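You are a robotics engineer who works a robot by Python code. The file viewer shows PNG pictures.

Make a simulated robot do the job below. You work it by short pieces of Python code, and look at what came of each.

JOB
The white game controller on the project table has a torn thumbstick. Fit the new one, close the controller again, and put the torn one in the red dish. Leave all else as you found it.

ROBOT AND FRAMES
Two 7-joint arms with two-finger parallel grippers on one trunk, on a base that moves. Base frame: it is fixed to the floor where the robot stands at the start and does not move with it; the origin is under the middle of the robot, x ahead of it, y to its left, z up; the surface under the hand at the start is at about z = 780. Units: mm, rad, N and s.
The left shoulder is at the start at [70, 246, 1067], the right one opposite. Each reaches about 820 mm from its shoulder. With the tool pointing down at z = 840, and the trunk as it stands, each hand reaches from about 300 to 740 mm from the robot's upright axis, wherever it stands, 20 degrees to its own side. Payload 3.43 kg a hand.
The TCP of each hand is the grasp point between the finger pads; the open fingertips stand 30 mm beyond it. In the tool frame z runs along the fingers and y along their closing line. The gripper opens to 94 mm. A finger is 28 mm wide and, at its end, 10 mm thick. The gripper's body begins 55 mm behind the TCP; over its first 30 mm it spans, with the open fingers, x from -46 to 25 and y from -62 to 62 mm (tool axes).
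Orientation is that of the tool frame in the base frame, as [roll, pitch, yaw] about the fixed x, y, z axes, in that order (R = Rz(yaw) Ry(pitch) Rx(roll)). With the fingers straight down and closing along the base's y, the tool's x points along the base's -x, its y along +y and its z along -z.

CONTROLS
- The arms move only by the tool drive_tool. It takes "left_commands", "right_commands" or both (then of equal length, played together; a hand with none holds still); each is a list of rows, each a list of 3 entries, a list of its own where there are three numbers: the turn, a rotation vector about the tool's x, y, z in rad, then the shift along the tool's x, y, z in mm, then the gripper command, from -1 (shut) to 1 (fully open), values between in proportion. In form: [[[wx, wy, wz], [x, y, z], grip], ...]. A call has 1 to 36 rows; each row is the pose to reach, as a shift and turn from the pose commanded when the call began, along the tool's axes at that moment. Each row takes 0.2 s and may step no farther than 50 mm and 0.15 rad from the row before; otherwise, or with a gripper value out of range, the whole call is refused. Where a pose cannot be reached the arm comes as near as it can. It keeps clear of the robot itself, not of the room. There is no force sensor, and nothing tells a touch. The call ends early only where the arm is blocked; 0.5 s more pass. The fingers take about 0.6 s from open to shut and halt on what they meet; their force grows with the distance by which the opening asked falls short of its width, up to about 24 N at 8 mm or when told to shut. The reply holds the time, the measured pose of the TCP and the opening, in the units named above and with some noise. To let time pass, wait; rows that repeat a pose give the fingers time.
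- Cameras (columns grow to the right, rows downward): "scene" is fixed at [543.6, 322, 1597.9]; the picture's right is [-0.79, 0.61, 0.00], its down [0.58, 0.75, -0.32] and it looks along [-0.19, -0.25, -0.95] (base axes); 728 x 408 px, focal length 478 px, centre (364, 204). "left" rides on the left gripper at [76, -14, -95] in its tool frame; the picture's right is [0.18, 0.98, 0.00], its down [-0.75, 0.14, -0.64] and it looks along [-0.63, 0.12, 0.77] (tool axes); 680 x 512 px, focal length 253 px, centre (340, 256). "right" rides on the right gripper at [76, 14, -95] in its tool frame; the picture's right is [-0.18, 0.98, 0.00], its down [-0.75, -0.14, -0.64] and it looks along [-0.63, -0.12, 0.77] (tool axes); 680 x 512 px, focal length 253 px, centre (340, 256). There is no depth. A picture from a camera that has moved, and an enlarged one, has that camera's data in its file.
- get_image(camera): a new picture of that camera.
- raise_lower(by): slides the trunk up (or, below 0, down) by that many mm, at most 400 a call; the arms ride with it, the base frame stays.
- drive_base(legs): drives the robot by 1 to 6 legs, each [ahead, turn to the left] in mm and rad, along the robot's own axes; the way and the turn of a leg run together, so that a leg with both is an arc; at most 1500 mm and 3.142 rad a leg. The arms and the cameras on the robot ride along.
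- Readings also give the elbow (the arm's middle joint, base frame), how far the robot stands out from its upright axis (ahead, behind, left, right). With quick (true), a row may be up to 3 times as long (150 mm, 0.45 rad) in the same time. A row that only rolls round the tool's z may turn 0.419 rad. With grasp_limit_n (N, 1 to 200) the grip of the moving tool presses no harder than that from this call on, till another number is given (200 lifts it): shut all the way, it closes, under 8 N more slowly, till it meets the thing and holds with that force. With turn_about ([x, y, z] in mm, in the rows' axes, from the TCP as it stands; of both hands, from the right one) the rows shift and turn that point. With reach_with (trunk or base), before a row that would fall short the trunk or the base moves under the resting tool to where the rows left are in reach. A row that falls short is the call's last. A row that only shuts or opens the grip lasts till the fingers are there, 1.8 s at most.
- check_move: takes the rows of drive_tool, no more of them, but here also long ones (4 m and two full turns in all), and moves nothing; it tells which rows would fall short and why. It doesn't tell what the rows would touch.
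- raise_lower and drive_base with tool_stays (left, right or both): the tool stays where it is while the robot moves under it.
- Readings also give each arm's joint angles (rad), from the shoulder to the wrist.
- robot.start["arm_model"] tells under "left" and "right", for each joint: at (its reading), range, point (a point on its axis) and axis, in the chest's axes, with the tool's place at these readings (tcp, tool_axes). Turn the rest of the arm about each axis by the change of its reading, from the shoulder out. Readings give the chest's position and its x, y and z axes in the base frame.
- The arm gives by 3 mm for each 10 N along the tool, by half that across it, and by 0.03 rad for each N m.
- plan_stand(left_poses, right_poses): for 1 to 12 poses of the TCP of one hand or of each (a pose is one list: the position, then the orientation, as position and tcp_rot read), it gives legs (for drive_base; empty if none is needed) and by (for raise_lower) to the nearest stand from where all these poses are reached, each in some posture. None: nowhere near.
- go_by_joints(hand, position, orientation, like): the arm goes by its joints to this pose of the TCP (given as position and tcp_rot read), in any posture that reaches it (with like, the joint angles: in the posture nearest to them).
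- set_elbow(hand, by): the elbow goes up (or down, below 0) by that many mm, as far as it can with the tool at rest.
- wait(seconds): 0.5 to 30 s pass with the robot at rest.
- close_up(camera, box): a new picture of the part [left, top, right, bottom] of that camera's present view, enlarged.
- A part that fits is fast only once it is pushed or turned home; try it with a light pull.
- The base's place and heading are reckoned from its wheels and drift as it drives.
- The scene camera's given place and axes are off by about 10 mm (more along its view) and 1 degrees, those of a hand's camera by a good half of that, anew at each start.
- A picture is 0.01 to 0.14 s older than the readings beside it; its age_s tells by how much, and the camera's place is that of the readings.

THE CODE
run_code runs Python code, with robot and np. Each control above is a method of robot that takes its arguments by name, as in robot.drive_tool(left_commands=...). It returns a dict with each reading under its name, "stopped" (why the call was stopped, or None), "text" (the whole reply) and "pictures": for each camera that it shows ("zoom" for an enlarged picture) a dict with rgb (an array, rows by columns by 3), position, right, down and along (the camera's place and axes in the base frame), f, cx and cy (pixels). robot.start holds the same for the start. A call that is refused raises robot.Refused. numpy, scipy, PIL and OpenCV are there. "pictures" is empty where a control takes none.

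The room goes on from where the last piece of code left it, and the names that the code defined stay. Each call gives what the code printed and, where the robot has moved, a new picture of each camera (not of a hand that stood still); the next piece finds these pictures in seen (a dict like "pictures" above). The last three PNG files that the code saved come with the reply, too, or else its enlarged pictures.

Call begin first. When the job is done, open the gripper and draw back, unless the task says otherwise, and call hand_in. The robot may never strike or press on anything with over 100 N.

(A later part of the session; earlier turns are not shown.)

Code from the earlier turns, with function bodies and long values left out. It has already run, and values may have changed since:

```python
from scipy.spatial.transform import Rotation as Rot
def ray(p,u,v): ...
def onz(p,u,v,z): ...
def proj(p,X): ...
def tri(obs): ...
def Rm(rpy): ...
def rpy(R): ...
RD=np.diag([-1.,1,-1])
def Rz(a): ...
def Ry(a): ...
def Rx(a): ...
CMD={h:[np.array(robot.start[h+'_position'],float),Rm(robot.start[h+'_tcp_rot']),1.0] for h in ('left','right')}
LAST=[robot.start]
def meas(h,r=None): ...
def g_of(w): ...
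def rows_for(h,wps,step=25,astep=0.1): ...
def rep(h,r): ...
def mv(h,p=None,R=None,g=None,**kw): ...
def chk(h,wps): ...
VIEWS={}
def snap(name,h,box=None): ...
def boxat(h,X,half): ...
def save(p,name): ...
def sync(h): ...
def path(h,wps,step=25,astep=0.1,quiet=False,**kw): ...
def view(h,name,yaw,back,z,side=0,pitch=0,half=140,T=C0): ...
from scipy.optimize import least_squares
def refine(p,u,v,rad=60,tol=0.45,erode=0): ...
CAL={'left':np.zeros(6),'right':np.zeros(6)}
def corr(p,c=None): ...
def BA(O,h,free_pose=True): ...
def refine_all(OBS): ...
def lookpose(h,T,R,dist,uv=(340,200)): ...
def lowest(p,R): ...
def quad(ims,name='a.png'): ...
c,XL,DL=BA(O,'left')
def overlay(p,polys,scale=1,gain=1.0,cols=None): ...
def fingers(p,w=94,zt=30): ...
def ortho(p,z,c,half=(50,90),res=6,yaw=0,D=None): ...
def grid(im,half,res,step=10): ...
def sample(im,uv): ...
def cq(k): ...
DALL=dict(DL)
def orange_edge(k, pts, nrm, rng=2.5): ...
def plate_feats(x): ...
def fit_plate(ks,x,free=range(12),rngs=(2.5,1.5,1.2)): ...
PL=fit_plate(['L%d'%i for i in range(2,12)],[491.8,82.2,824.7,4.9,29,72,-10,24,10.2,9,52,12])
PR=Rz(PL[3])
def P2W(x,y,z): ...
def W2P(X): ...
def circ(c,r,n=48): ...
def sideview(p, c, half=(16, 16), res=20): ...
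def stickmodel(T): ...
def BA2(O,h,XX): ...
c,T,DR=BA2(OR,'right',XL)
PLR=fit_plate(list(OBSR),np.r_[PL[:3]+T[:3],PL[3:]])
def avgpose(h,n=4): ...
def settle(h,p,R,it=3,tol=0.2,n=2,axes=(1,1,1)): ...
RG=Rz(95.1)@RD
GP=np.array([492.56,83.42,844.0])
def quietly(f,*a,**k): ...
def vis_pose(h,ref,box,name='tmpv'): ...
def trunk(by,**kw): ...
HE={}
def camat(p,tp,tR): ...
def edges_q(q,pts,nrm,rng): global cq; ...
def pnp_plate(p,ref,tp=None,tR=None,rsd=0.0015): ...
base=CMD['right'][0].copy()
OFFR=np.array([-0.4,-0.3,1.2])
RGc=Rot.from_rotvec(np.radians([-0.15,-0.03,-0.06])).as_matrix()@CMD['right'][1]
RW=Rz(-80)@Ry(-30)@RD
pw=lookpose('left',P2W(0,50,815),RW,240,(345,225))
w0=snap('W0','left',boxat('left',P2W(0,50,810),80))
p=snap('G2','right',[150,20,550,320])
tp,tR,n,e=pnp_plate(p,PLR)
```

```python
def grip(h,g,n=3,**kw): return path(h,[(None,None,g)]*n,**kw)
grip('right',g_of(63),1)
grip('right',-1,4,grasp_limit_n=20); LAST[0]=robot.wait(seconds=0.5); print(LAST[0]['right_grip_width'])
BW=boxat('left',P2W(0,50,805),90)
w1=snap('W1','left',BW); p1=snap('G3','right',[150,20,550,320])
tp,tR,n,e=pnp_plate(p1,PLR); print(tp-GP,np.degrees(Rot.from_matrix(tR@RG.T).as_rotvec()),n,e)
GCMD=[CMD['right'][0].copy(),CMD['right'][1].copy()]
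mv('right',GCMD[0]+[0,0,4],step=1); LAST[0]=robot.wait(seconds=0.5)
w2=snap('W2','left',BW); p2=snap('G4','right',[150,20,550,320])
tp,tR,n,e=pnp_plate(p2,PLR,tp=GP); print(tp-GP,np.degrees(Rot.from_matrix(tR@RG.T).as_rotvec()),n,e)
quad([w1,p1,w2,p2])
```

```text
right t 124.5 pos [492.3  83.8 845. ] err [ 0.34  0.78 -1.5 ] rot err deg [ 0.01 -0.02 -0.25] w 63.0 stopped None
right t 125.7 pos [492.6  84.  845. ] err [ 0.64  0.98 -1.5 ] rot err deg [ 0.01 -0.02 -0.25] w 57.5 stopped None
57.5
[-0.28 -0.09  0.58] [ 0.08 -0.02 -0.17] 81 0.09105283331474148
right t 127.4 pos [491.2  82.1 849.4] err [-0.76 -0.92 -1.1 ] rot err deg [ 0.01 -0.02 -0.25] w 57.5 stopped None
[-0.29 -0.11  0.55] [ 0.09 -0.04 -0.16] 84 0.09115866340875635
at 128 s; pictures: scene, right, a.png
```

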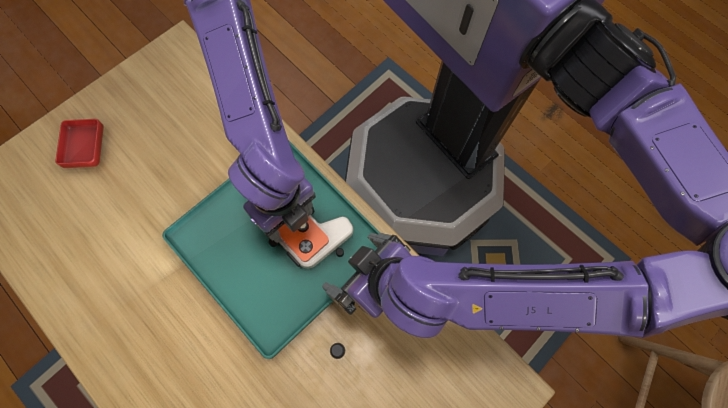

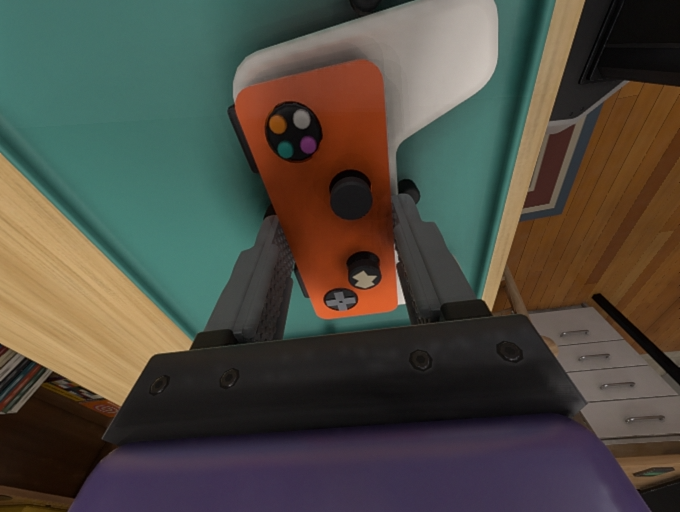

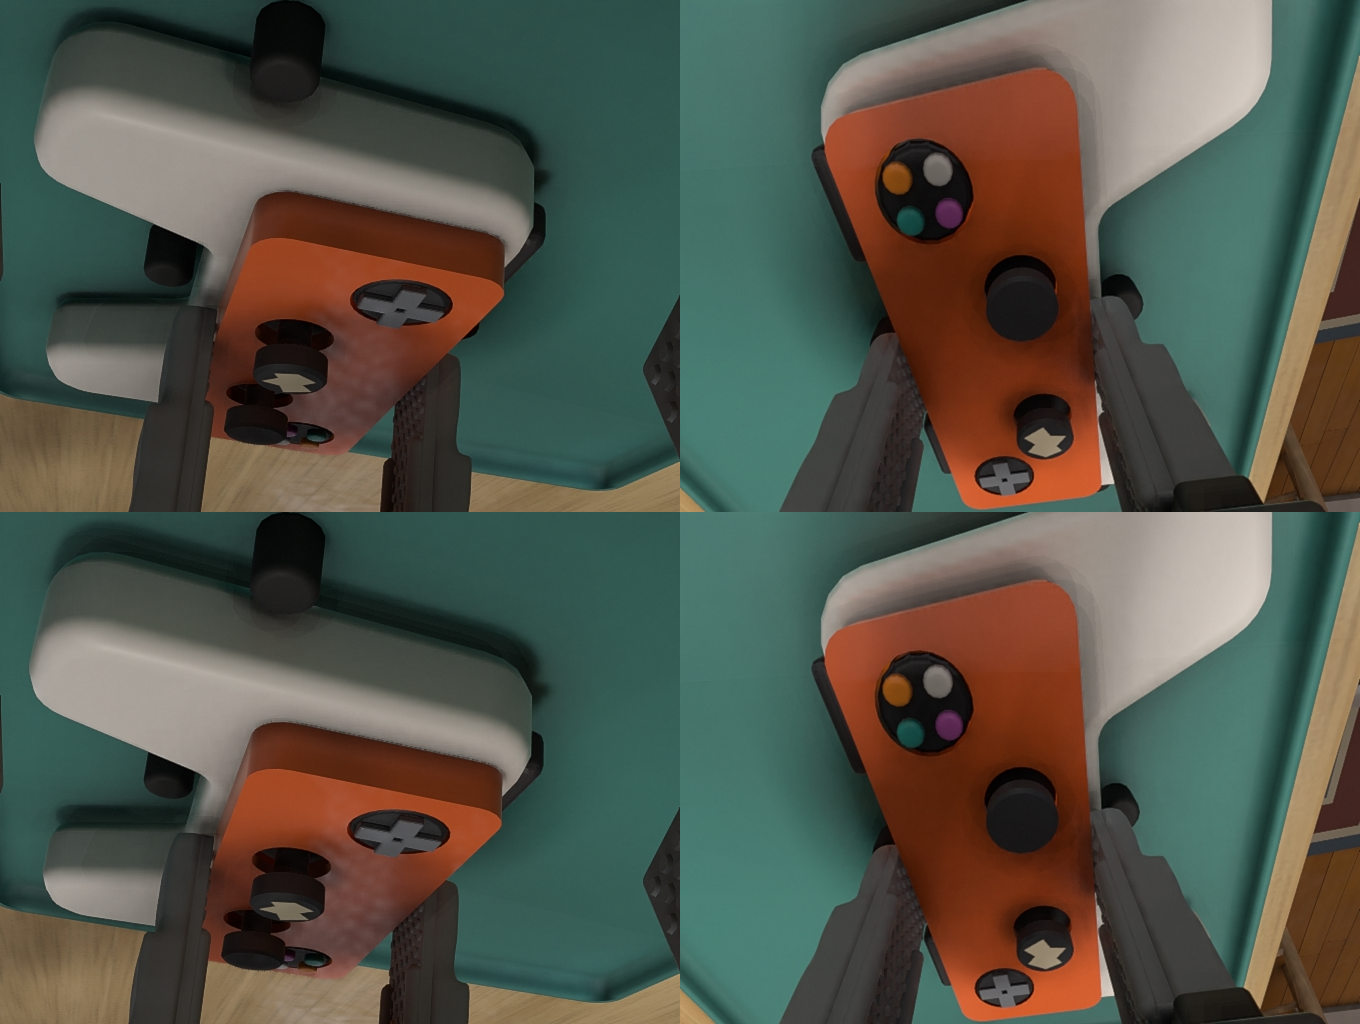

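```python
mv('right',GCMD[0],step=1); LAST[0]=robot.wait(seconds=0.5)
w3=snap('W3','left',BW)
print(np.abs(w3['rgb'].astype(float)-w1['rgb']).mean())
quad([w1,w3],'a.png')
im=[grid(ortho(VIEWS[k],z,c[:2]+Rz(c[3])[:2,:2]@[-30,0],(70,100),5,c[3],DALL[k]),(70,100),5) for k,z,c in(('R2',811.8,PLR),('L8',813.5,PL))]
save(np.vstack(im),'b.png')
```

```text
right t 128.9 pos [492.8  84.  845.7] err [ 0.84  0.98 -0.8 ] rot err deg [ 0.01 -0.02 -0.25] w 57.5 stopped None
8.876372931985294
at 129 s; pictures: scene, right, a.png, b.png
```

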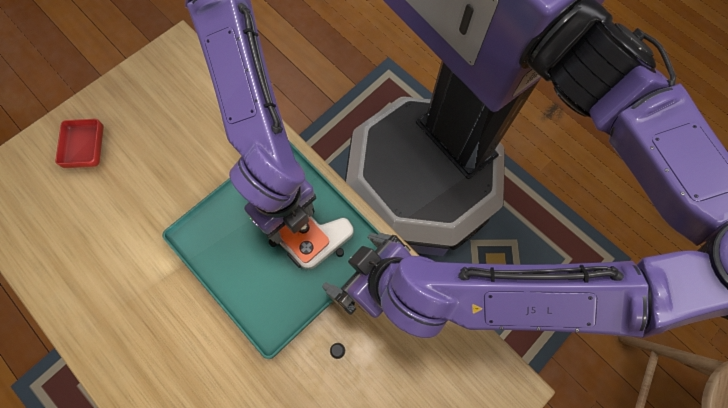

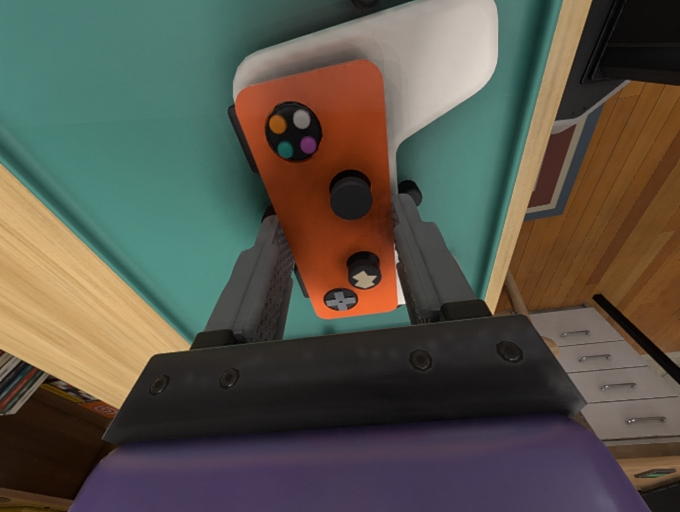

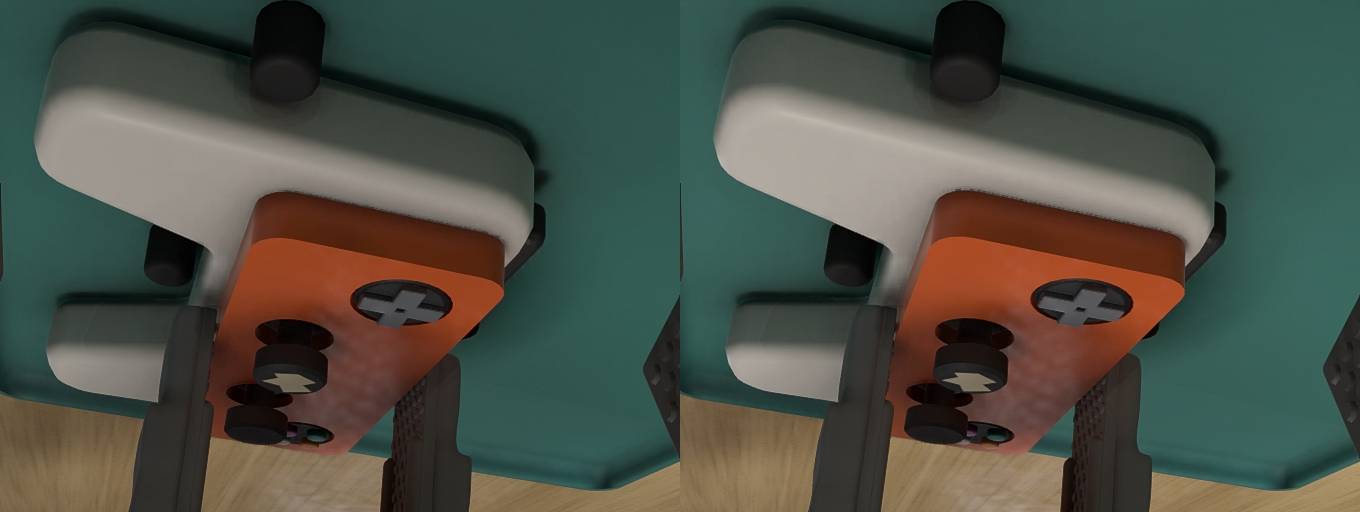

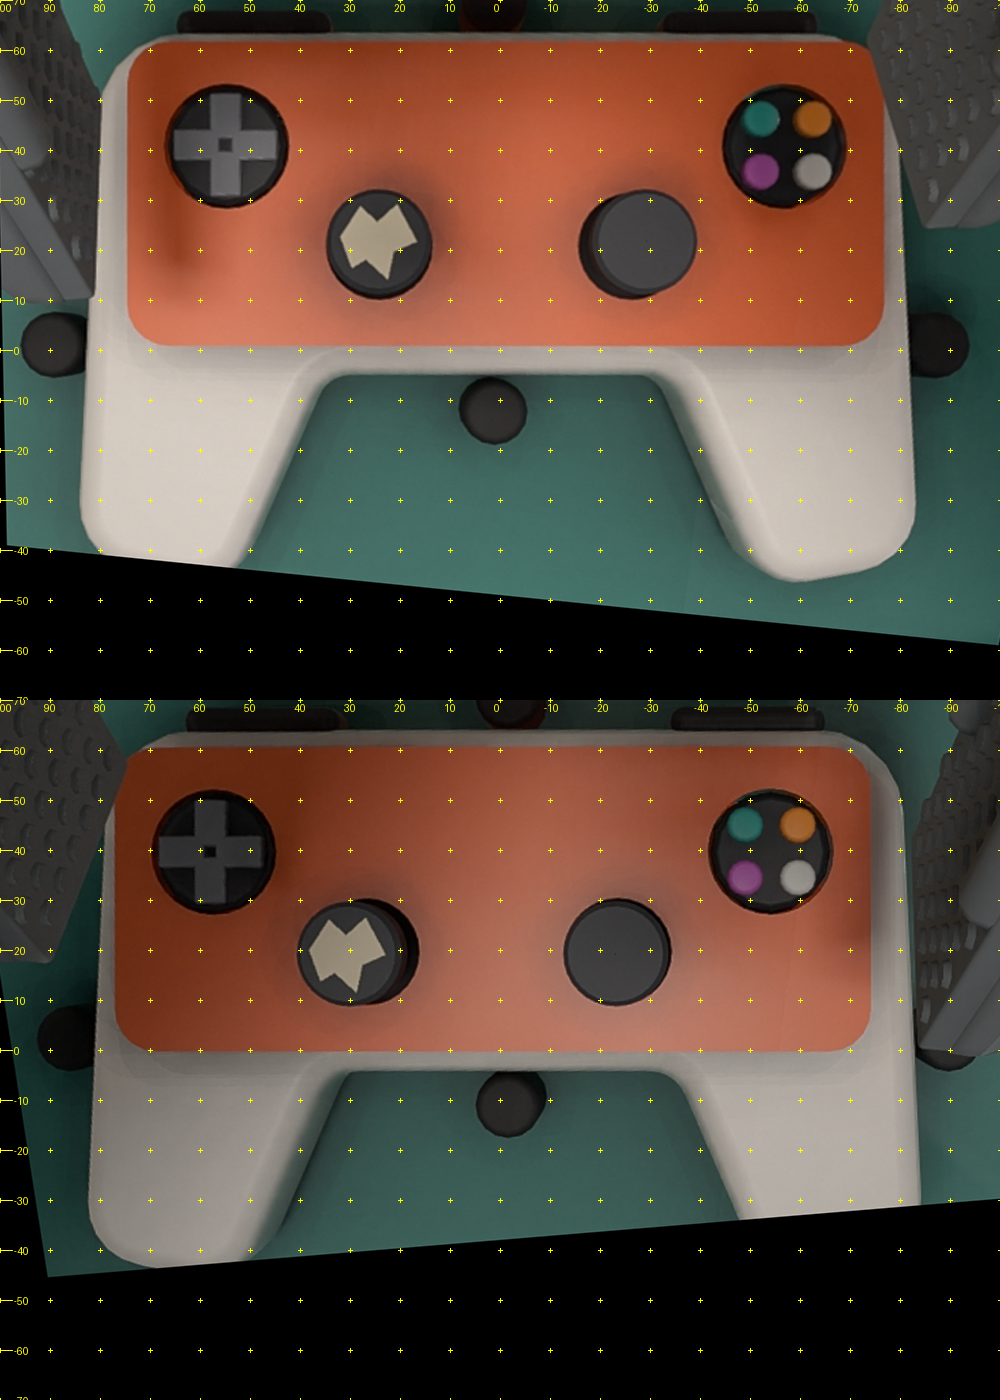

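```python
def holdpose(th,xc=-50,z=813.5,yc=0):
    R=PR@Ry(-th)@RD; return P2W(xc,yc,z)-R@np.array([14,0,30.]),R
for th in(45,50,55):
    p,R=holdpose(th); print(th,p)
    chk('left',[([400,260,930],Rz(-40)@Ry(-40)@RD,None),(p+PR@[-40,120,60],R,None),(p+PR@[-40,0,40],R,None),(p+[0,0,10],R,None),(p,R,None)])
print(LAST[0]['text'])
```

```text
45 [430.79  76.93 844.61]
left hand would fall short: row 3, 4, 5, 6, 7 (row 3: joint 4 at its end (1 is at the shoulder); short by 37.0 mm and 0.384 rad; another posture of the arm reaches the last pose; with reach_with the robot looks for a place from which the rows are in reach)
50 [428.14  76.69 843.51]
left hand would fall short: row 3, 4, 5, 6, 7 (row 3: joint 4 at its end (1 is at the shoulder); short by 38.0 mm and 0.384 rad; another posture of the arm reaches the last pose; with reach_with the robot looks for a place from which the rows are in reach)
55 [425.58  76.47 842.18]
left hand would fall short: row 3, 4, 5, 6, 7 (row 3: joint 4 at its end (1 is at the shoulder); short by 39.0 mm and 0.401 rad; another posture of the arm reaches the last pose; with reach_with the robot looks for a place from which the rows are in reach)
time: 129.4
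left_position: [454.9, 227.0, 883.1]
left_tcp_rot: [-3.138, 0.523, 1.744]
left_grip_width: 94.0
left_joint angles: [2.258, 1.222, 0.738, 2.046, -0.749, -1.1, -0.564]
left_elbow: [173.7, 510.7, 1127.1]
right_position: [492.6, 84.1, 845.6]
right_tcp_rot: [-3.141, 0.001, -1.489]
right_grip_width: 57.5
right_joint angles: [1.864, -0.063, 1.101, 1.279, -0.71, -1.44, -0.049]
right_elbow: [349.9, -202.2, 1135.4]
trunk travel left (down, up): [-647.0, 193.0]
robot x, y, heading: [1.2, 1.3, -0.002]
stands out: [547.0, 272.0, 588.0, 309.0]
chest position: [2.1, -0.5, 1069.3]
chest axes: [[1.0, 0.0, -0.0004], [0.0, 1.0, -0.0002], [0.0004, 0.0002, 1.0]]
at 129 s; pictures: scene
```

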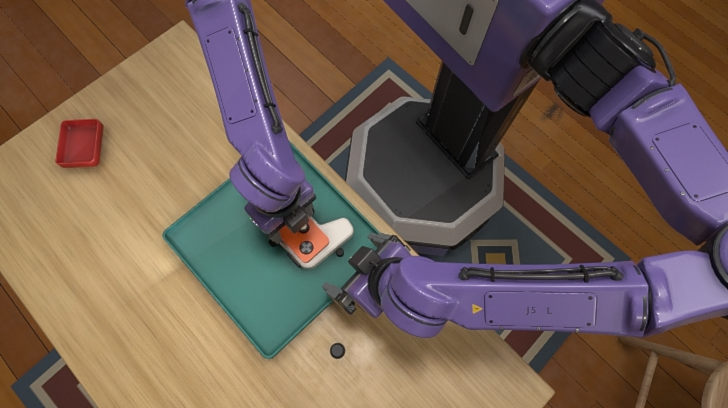

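```python
AM=robot.start['arm_model']
def FK(h,q,chest=None):
    m=AM[h]; T=np.eye(4); pts=[]
    for i in range(7):
        a=np.array(m['axis'][i]); pt=np.array(m['point'][i]); pts.append(T[:3,:3]@pt+T[:3,3])
        Ri=Rot.from_rotvec(a/np.linalg.norm(a)*(q[i]-m['at'][i])).as_matrix(); Ti=np.eye(4); Ti[:3,:3]=Ri; Ti[:3,3]=pt-Ri@pt; T=T@Ti
    c=np.array(LAST[0]['chest position'] if chest is None else chest)
    return T[:3,:3]@m['tcp']+T[:3,3]+c,T[:3,:3]@np.array(m['tool_axes']).T,np.array(pts)+c
def IK(h,p,R,q0,w=0.5,chest=None):
    lo,hi=np.array(AM[h]['range']).T; q0=np.clip(q0,lo+.02,hi-.02)
    def res(q):
        a,b,_=FK(h,q,chest); return np.r_[a-p,200*Rot.from_matrix(b@R.T).as_rotvec(),w*(q-q0)]
    s=least_squares(res,q0,bounds=(lo+.01,hi-.01)); return s.x,np.linalg.norm(s.fun[:6])
qL=np.array(LAST[0]['left_joint angles']); print(FK('left',qL)[0],FK('right',LAST[0]['right_joint angles'])[2])
for th in(35,45,55):
    p,R=holdpose(th); q,e=IK('left',p,R,qL); print(th,q,round(e,1),FK('left',q)[2][[3,5]])
for th in (40,45,50):
  p,R=holdpose(th)
  chk('left',[([450,230,880],Rz(-40)@Ry(-35)@RD,None),(p+PR@[10,150,25],Rz(-15)@Ry(-th)@RD,None),(p+PR@[-10,70,20],R,None),(p+PR@[-10,0,20],R,None),(p+[0,0,10],R,None),(p,R,None)])
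```

```text
[457.02 226.78 877.92] [[  72.   -177.6  1065.4 ]
 [  72.   -246.8  1065.4 ]
 [ 155.01 -241.38 1090.44]
 [ 350.92 -202.18 1135.57]
 [ 414.68 -114.82 1110.35]
 [ 493.95   83.13 1031.37]
 [ 493.94   83.12  976.37]]
35 [ 2.02  0.49  0.99  2.28 -1.7  -1.47  2.43] 0.0 [[ 319.8   360.84 1165.48]
 [ 327.82   67.78 1001.76]]
45 [ 1.83  0.52  1.06  2.34 -1.87 -1.76  2.62] 0.0 [[ 330.36  367.9  1120.15]
 [ 296.99   65.07  978.98]]
55 [ 1.57  0.56  1.16  2.37 -2.04 -2.09  2.73] 0.0 [[ 331.3   377.13 1052.31]
 [ 270.57   62.75  951.18]]
left hand would fall short: row 3, 4, 5 (row 3: joint 4 at its end (1 is at the shoulder); short by 4.0 mm and 0.052 rad; another posture of the arm reaches the last pose; with reach_with the robot looks for a place from which the rows are in reach)
left hand would fall short: row 3, 4, 5, 6 (row 3: joint 4 at its end (1 is at the shoulder); short by 8.0 mm and 0.122 rad; another posture of the arm reaches the last pose; with reach_with the robot looks for a place from which the rows are in reach)
left hand would fall short: row 4, 5, 6, 7, 8 (row 4: joint 4 at its end (1 is at the shoulder); short by 12.0 mm and 0.192 rad; another posture of the arm reaches the last pose; with reach_with the robot looks for a place from which the rows are in reach)
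at 129 s; pictures: scene
```

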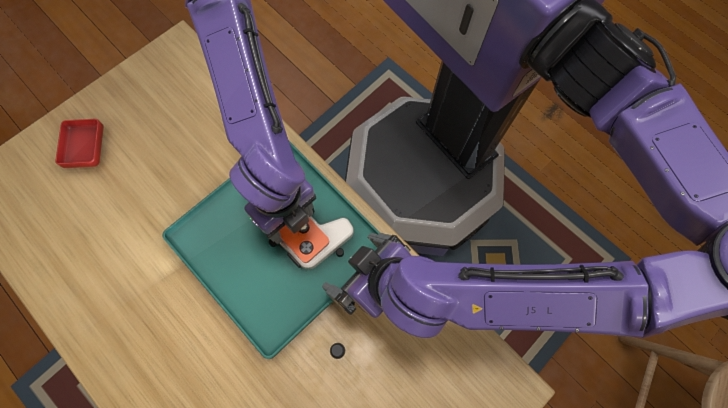

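```python
mv('right',GCMD[0]+[0,0,-0.7])
grip('right',g_of(74),3)
mv('right',GCMD[0]+[0,0,70],step=15)
mv('right',[490,-120,930])
ph,RH=holdpose(45)
wps=[([480,220,900],Rz(-50)@Ry(-15)@RD,None),([470,120,900],Rz(-10)@Ry(-15)@RD,None),([455,78,890],Rz(5)@Ry(-30)@RD,None),(ph+[0,0,20],RH,None)]
chk('left',wps+[(ph-[0,0,5],RH,None)])
```

```text
right t 129.8 pos [492.5  84.  845.5] err [ 0.54  0.98 -0.3 ] rot err deg [ 0.01 -0.02 -0.25] w 57.5 stopped None
right t 130.8 pos [492.6  84.  845.3] err [ 0.64  0.98 -0.5 ] rot err deg [ 0.01 -0.02 -0.25] w 73.8 stopped None
right t 132.4 pos [491.6  81.4 916.3] err [-0.36 -1.62 -0.2 ] rot err deg [ 0.01 -0.02 -0.25] w 73.8 stopped None
right t 134.8 pos [ 491.3 -118.4  930.2] err [1.3 1.6 0.2] rot err deg [ 0.01 -0.02 -0.25] w 73.8 stopped None
every row is in reach
at 135 s; pictures: scene, right
```

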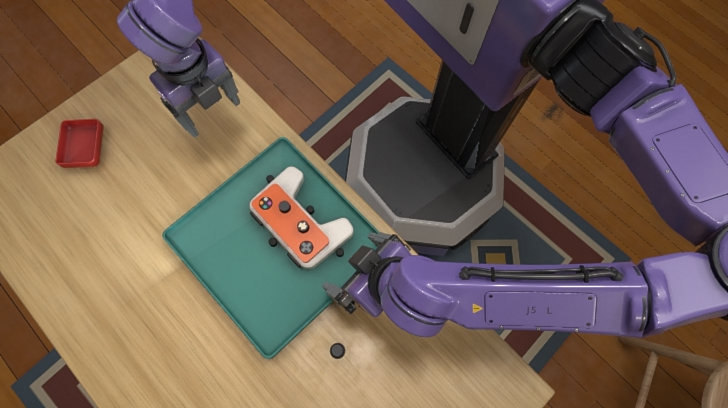

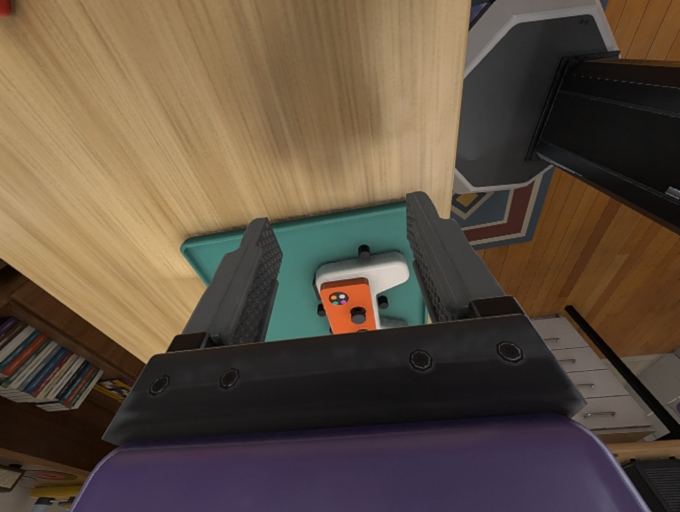

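```python
print([round(lowest(w[0],w[1])) for w in wps])
path('left',wps,astep=0.09); LAST[0]=robot.wait(seconds=0.5)
print(LAST[0]['text'])
p=snap('H0','left',[180,110,520,366])
tp,tR,n,e=pnp_plate(p,PL); print('vis',tp-ph,np.degrees(Rot.from_matrix(tR@RH.T).as_rotvec()),n,e)
save(p,'a.png')
```

```text
[867, 867, 857, 833]
left t 140.0 pos [430.3  77.4 865.2] err [-0.49  0.47  0.59] rot err deg [0.11 0.38 0.02] w 94.0 stopped None
time: 140.5
left_position: [430.4, 77.7, 864.9]
left_tcp_rot: [3.136, 0.779, -3.056]
left_grip_width: 94.0
left_joint angles: [2.59, -0.087, 0.649, 2.351, -1.843, -0.925, 2.831]
left_elbow: [237.7, 203.7, 1300.3]
right_position: [491.3, -118.7, 930.2]
right_tcp_rot: [-3.141, 0.001, -1.489]
right_grip_width: 73.8
right_joint angles: [2.115, 0.583, 1.068, 1.772, -0.688, -1.578, -0.164]
right_elbow: [297.1, -384.0, 1187.5]
trunk travel left (down, up): [-647.0, 193.0]
robot x, y, heading: [1.2, 1.3, -0.002]
stands out: [546.0, 272.0, 309.0, 460.0]
chest position: [-0.9, 0.0, 1069.8]
chest axes: [[1.0, 0.0, -0.0001], [0.0, 1.0, 0.0001], [0.0001, -0.0001, 1.0]]
vis [-0.04  0.79 21.36] [-0.06  0.48  0.18] 69 0.12366517161612467
at 141 s; pictures: scene, left, a.png
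```

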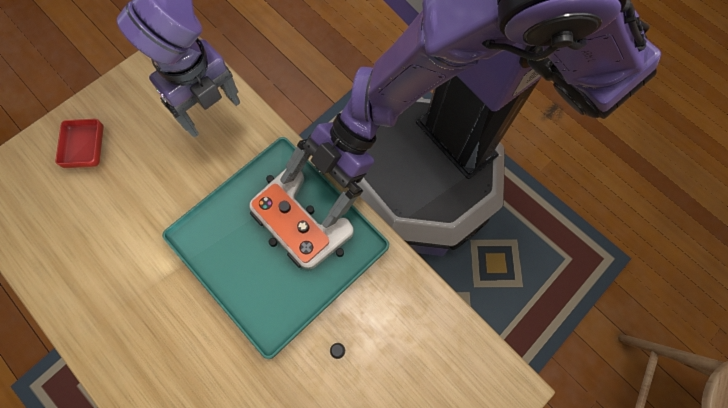

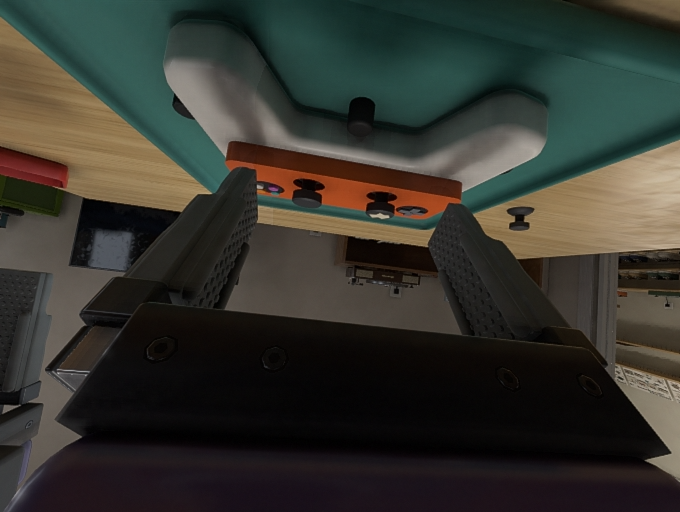

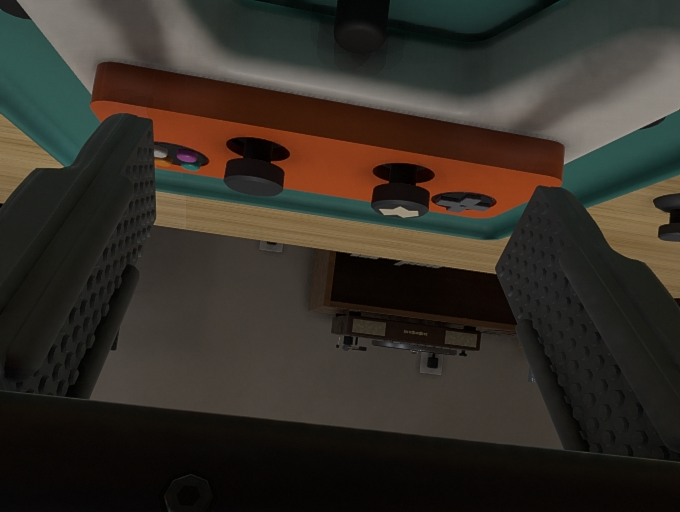

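```python
ph,RH=holdpose(45,-55,813.5,-0.5)
mv('left',ph+[0,0,8],RH,step=6)
for dz in(3,0,-2,-4):
    mv('left',ph+[0,0,dz],step=1.5,quiet=True); LAST[0]=robot.wait(seconds=0.5)
    p=snap('H1','left',[180,110,520,366])
    tp,tR,n,e=pnp_plate(p,PL); print(dz,'read',p['tp']-ph,'vis',tp-ph,np.degrees(Rot.from_matrix(tR@RH.T).as_rotvec()),n,round(e,2),LAST[0]['left_grip_width'])
save(np.clip(p['rgb']*1.6,0,255),'a.png')
```

```text
left t 141.6 pos [425.1  76.1 853.5] err [-0.76  0.11  0.89] rot err deg [0.11 0.38 0.02] w 94.0 stopped None
3 read [-2.36 -0.89  3.69] vis [-1.43  0.26  4.23] [-0.02  0.38  0.17] 41 0.14 94.0
0 read [-2.06  1.51  1.59] vis [-0.68 -0.25  0.89] [-0.05  0.28  0.22] 40 0.16 94.0
-2 read [-1.06  2.01 -1.11] vis [-0.62  0.69 -1.13] [0.04 0.25 0.27] 40 0.12 94.0
-4 read [-1.36  1.91 -1.51] vis [-11.43  -4.56  -1.91] [-0.11 -0.09  0.05] 6 0.09 93.7
at 147 s; pictures: scene, left, a.png
```

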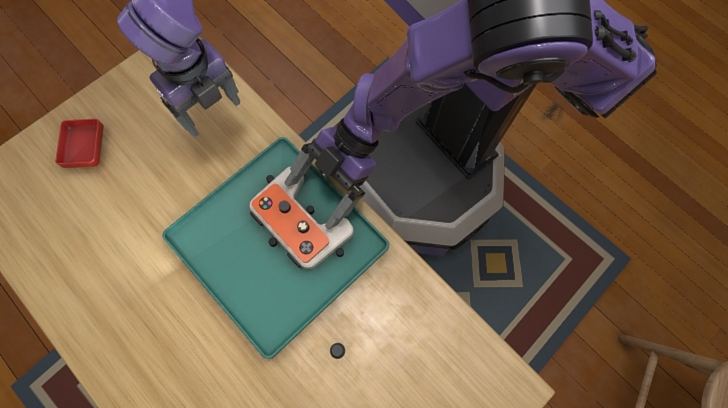

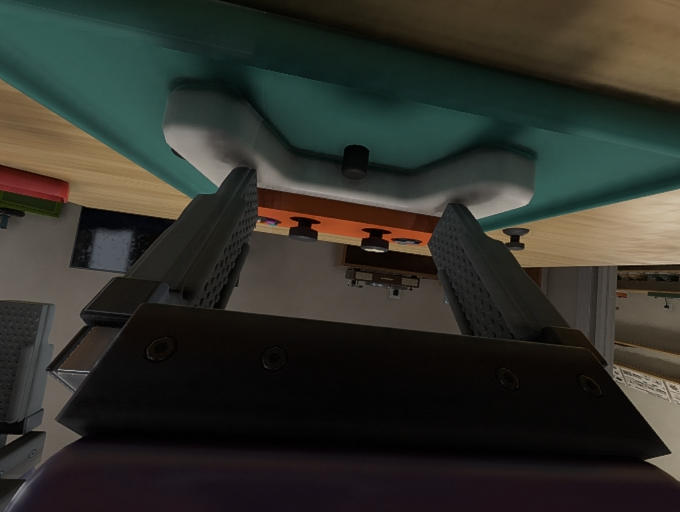

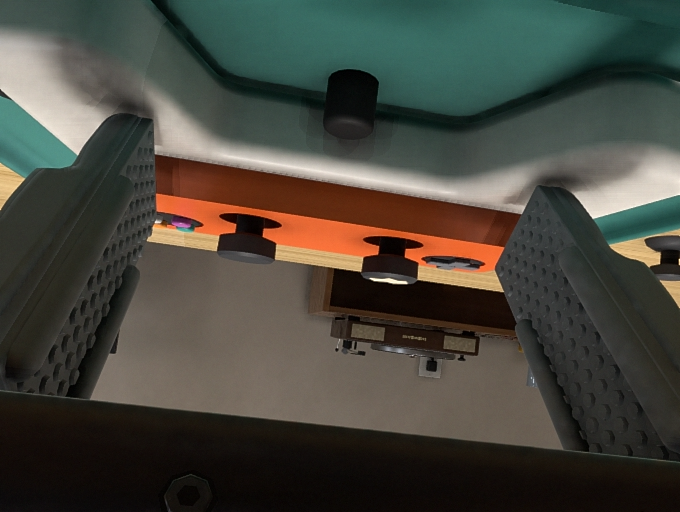

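```python
mv('left',ph+[0,0,-6],step=1); LAST[0]=robot.wait(seconds=0.5)
print(meas('left')[0]-ph,LAST[0]['left_grip_width'])
chk('right',[(GCMD[0]+[0,0,70],GCMD[1],None),(GCMD[0],None,None)])
mv('right',GCMD[0]+[0,-60,80],GCMD[1])
r=robot.close_up(camera='scene',box=[190,60,430,280])
```

```text
left t 147.8 pos [424.4  77.  843.3] err [-1.46  1.01  4.69] rot err deg [-0.03 -0.38  0.04] w 93.7 stopped None
[-1.56  1.01 -1.31] 93.7
every row is in reach
right t 150.7 pos [492.5  22.8 925.1] err [ 0.54 -0.22 -1.4 ] rot err deg [ 0.01 -0.02 -0.25] w 73.8 stopped None
at 151 s; pictures: scene, right, 328_zoom.png
```

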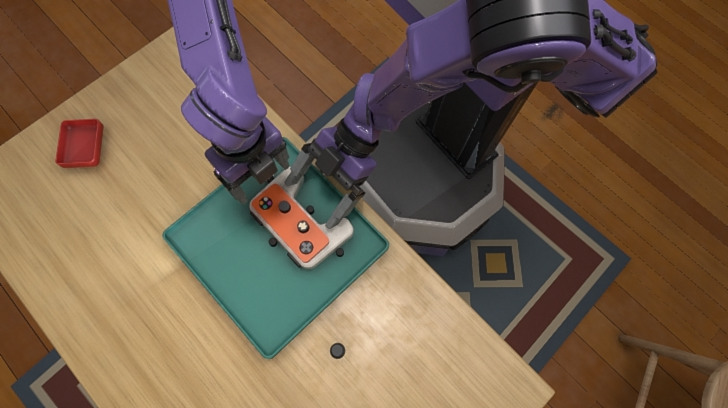

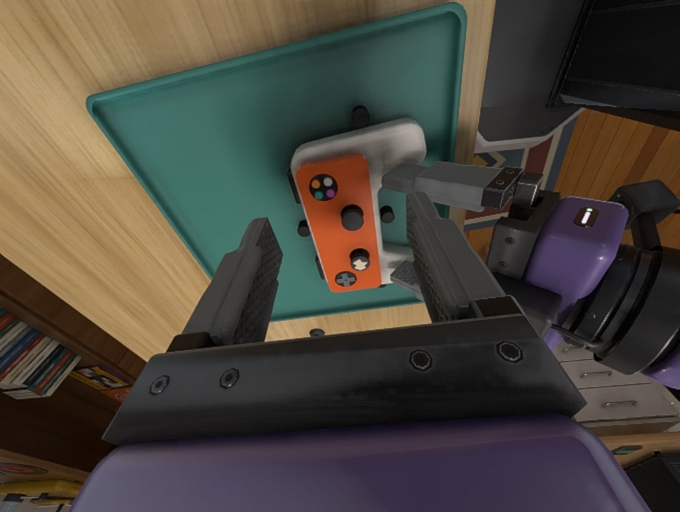

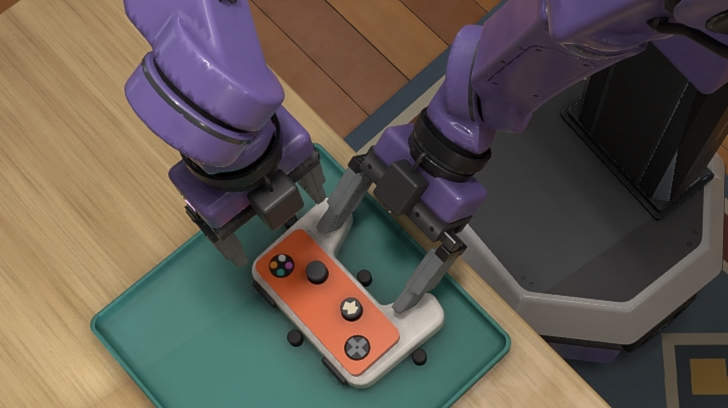

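```python
def relR(name='tmpv',box=[150,20,550,320],guess=None):
    LAST[0]=robot.wait(seconds=0.5)
    p=snap(name,'right',box); tp,tR,n,e=pnp_plate(p,PLR,tp=guess); dr=np.degrees(Rot.from_matrix(tR@RG.T).as_rotvec())
    print('rel plate',tp-GP,dr,n,round(e,2),'| cmd',CMD['right'][0]-GP,'read',p['tp']-GP); return tp-GP,dr,p
mv('right',GCMD[0]+[0,0,60]); mv('right',GCMD[0]+[0,0,25],step=10)
d,dr,p=relR()
mv('right',CMD['right'][0]-[d[0],d[1],d[2]-0.5],Rz(-dr[2])@CMD['right'][1],step=5)
d,dr,p=relR()
w=snap('H2','left',[180,110,520,366])
quad([p,np.clip(w['rgb']*1.6,0,255)])
```

```text
right t 151.8 pos [492.   81.5 906.2] err [ 0.04 -1.52 -0.3 ] rot err deg [-0.11  0.09 -0.25] w 73.8 stopped None
right t 153.1 pos [493.2  83.1 871.5] err [1.24 0.08 0.  ] rot err deg [ 0.01 -0.02 -0.25] w 73.8 stopped None
rel plate [ 0.44 -0.6  26.55] [ 0.13  0.01 -0.15] 80 0.15 | cmd [-0.6 -0.4 27.5] read [ 0.54 -0.42 27.5 ]
right t 155.2 pos [492.8  84.1 845.1] err [ 1.28  0.48 -0.35] rot err deg [-0.1  -0.03  0.12] w 73.8 stopped None
rel plate [ 0.4  -0.29 -0.55] [ 0.04 -0.    0.3 ] 78 0.11 | cmd [-1.04  0.2   1.45] read [0.14 0.38 0.8 ]
at 156 s; pictures: scene, right, a.png
```

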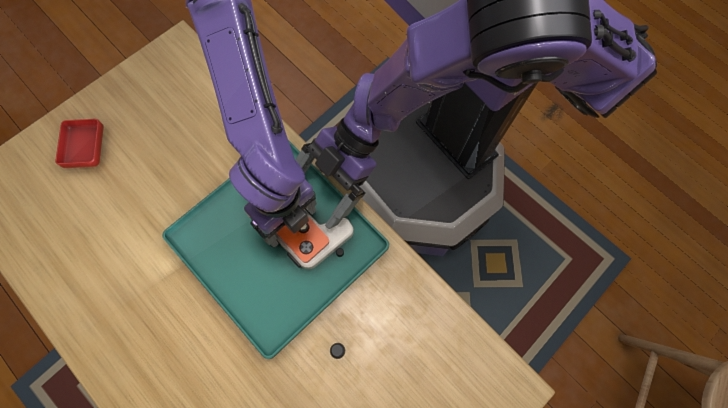

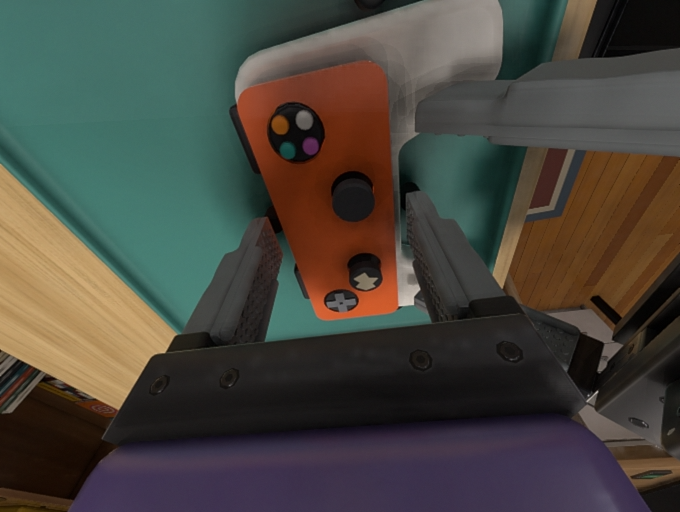

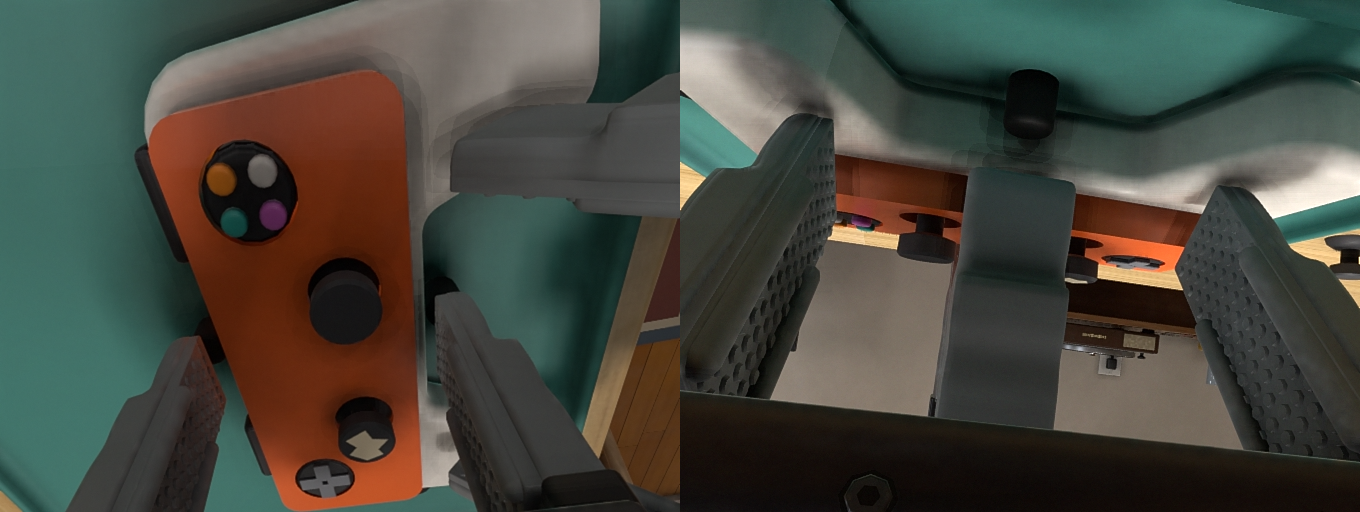

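```python
mv('right',CMD['right'][0]+[-0.4,0.2,0.7],Rz(-0.2)@CMD['right'][1])
grip('right',g_of(63),1)
grip('right',-1,4,grasp_limit_n=24); print(LAST[0]['right_grip_width'])
d,dr,p1=relR('G5'); GCMD=[CMD['right'][0].copy(),CMD['right'][1].copy()]
w1=snap('H3','left',[180,110,520,366])
mv('right',GCMD[0]+[0,0,5],step=1)
d,dr,p2=relR('G6',guess=GP); w2=snap('H4','left',[180,110,520,366])
print(meas('left')[0]-ph)
quad([p1,np.clip(w1['rgb']*1.6,0,255),p2,np.clip(w2['rgb']*1.6,0,255)])
```

```text
right t 156.1 pos [492.8  84.5 845.1] err [ 1.68  0.68 -1.05] rot err deg [-0.11  0.04  0.32] w 73.8 stopped None
right t 156.8 pos [491.8  85.2 844.4] err [ 0.68  1.38 -1.75] rot err deg [-0.05 -0.03 -0.08] w 62.6 stopped None
right t 157.9 pos [491.8  85.3 844.5] err [ 0.68  1.48 -1.65] rot err deg [-0.05 -0.03 -0.08] w 57.7 stopped None
57.7
rel plate [-0.41  1.09  0.58] [ 0.13 -0.05 -0.07] 74 0.07 | cmd [-1.44  0.4   2.15] read [-0.76  1.88  0.5 ]
right t 159.9 pos [492.1  85.1 849.6] err [ 0.98  1.28 -1.55] rot err deg [ 0.07 -0.02  0.04] w 57.7 stopped None
rel plate [-0.39  1.02  0.55] [ 0.17 -0.02 -0.06] 81 0.08 | cmd [-1.44  0.4   7.15] read [-0.46  1.58  5.7 ]
[-1.56  0.81 -1.31]
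at 160 s; pictures: scene, right, a.png
```

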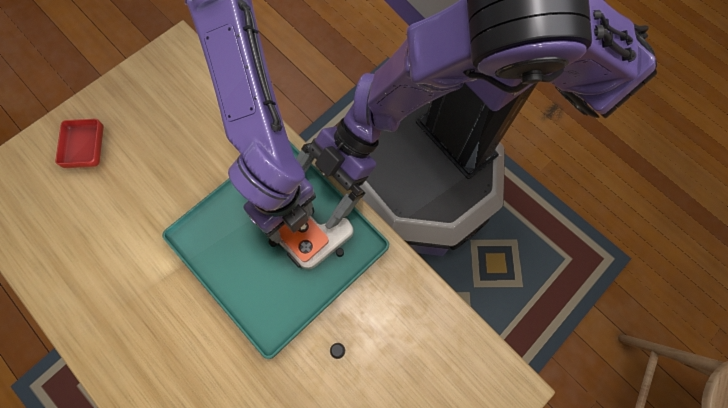

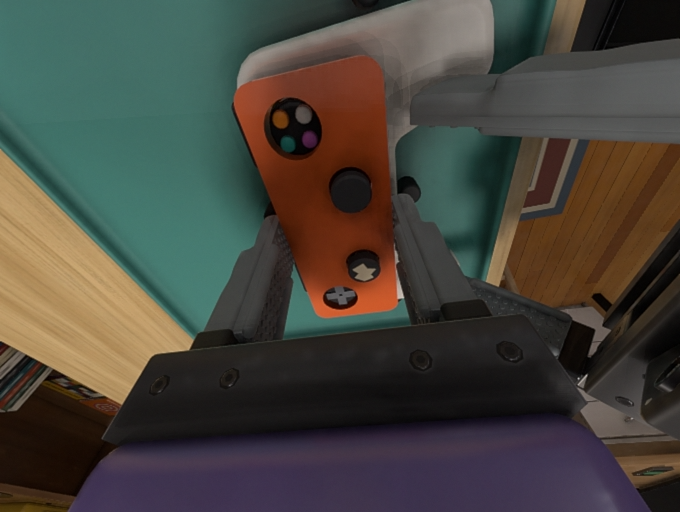

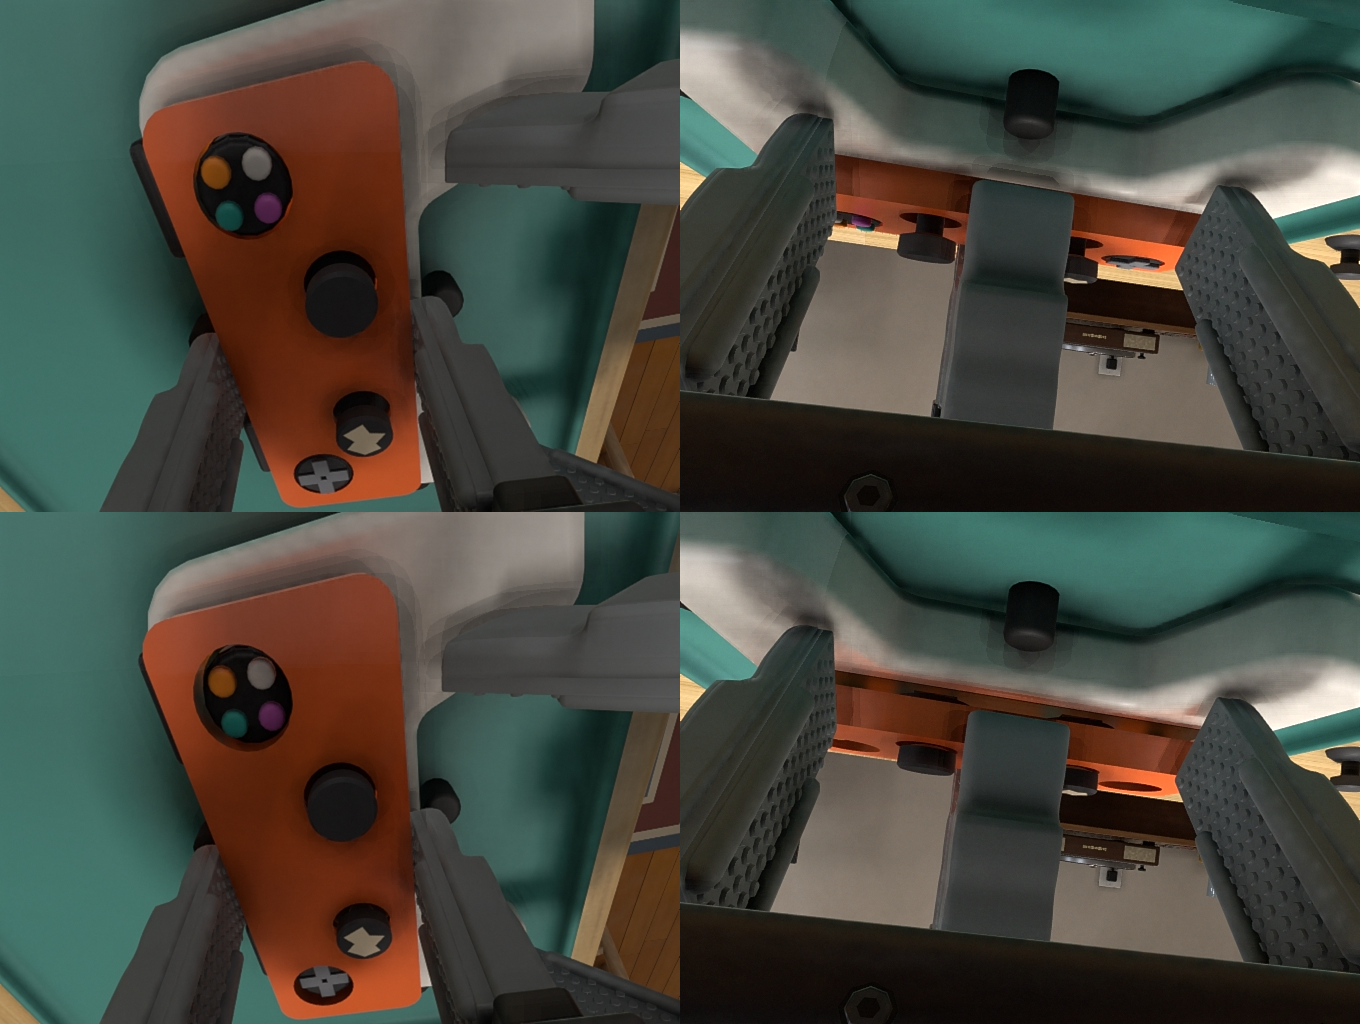

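```python
cen=P2W(0,0,824); XR2={n:cen+T[:3]+Rot.from_rotvec(T[3:]).as_matrix()@(X-cen) for n,X in XL.items()}
def pnp_pts(p,XX,obs,tp,tR,rsd=0.001,zsd=None):
    def Q(x): return camat(p,tp+x[:3],Rot.from_rotvec(x[3:]).as_matrix()@tR)
    def res(x):
        q=Q(x); r=np.ravel([(proj(q,XX[n])-uv)/0.7 for n,uv in obs.items()])
        return np.r_[r,x[3:5]/rsd,x[5]/0.005,[] if zsd is None else x[2]/zsd]
    s=least_squares(res,np.zeros(6),x_scale=[1,1,1,.01,.01,.01]); x=s.x
    return tp+x[:3],Rot.from_rotvec(x[3:]).as_matrix()@tR,np.abs(s.fun[:2*len(obs)]).max()*.7
def autoobs(p,XX,tp,tR,names=('pu','te','wh','tear')):
    q=camat(p,tp,tR); o={}
    for n in names:
        u,v=proj(q,XX[n]); a=refine(p,u,v,60 if n=='tear' else 22,0.35 if n=='tear' else 0.22); o[n]=np.array(a[:2])
    return o
for k,dz in(('G5',0.5),('G6',5.5)):
    p=VIEWS[k]; t0=GP+[-0.4,1.0,dz]; o=autoobs(p,XR2,t0,p['tR']); tp,tR,e=pnp_pts(p,XR2,o,t0,p['tR'])
    print(k,{n:v.round(1).tolist() for n,v in o.items()},tp-GP,np.degrees(Rot.from_matrix(tR@RG.T).as_rotvec()),e)
p=snap('tmp','right',[300,150,420,300]); save(np.clip(p['rgb']*2.0,0,255),'a.png')
```

```text
G5 {'pu': [267.9, 208.8], 'te': [228.8, 216.5], 'wh': [256.8, 164.0], 'tear': [364.0, 440.7]} [-0.34  1.01  0.85] [ 0.12 -0.02 -0.11] 0.38757825246858607
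G6 {'pu': [270.3, 203.8], 'te': [234.2, 211.3], 'wh': [260.2, 162.6], 'tear': [364.0, 430.8]} [-0.09  0.53  6.2 ] [ 0.11 -0.03 -0.16] 1.2426426045261678
at 160 s; pictures: a.png
```

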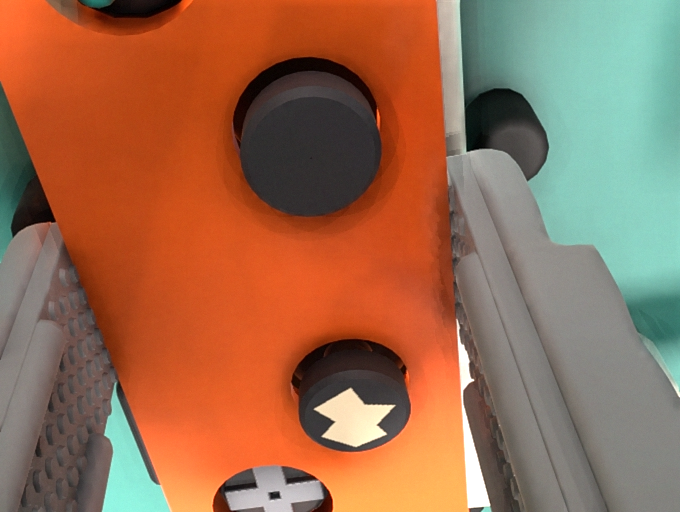

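```python
ims=[]
for dz in(9,16):
    mv('right',GCMD[0]+[-0.2,0.35,dz],step=1)
    d,dr,p2=relR('G7_%d'%dz,guess=GP); w2=snap('H5','left',[180,110,520,366]); ims+=[p2,np.clip(w2['rgb']*1.6,0,255)]
    if abs(d[2]-0.55)>0.5: break
quad(ims)
```

```text
right t 161.5 pos [491.8  83.6 852.5] err [ 0.88 -0.57 -2.65] rot err deg [ 0.07 -0.02  0.04] w 57.7 stopped None
rel plate [-0.41  1.    0.58] [ 0.16 -0.02 -0.05] 83 0.07 | cmd [-1.64  0.75 11.15] read [-1.66 -0.32  9.9 ]
right t 163.8 pos [491.4  84.3 862.1] err [ 0.48  0.13 -0.05] rot err deg [ 0.07 -0.02 -0.08] w 57.7 stopped None
rel plate [-0.38  1.03  0.58] [ 0.13 -0.03 -0.06] 94 0.09 | cmd [-1.64  0.75 18.15] read [-1.06  0.78 18.3 ]
at 164 s; pictures: scene, right, a.png
```

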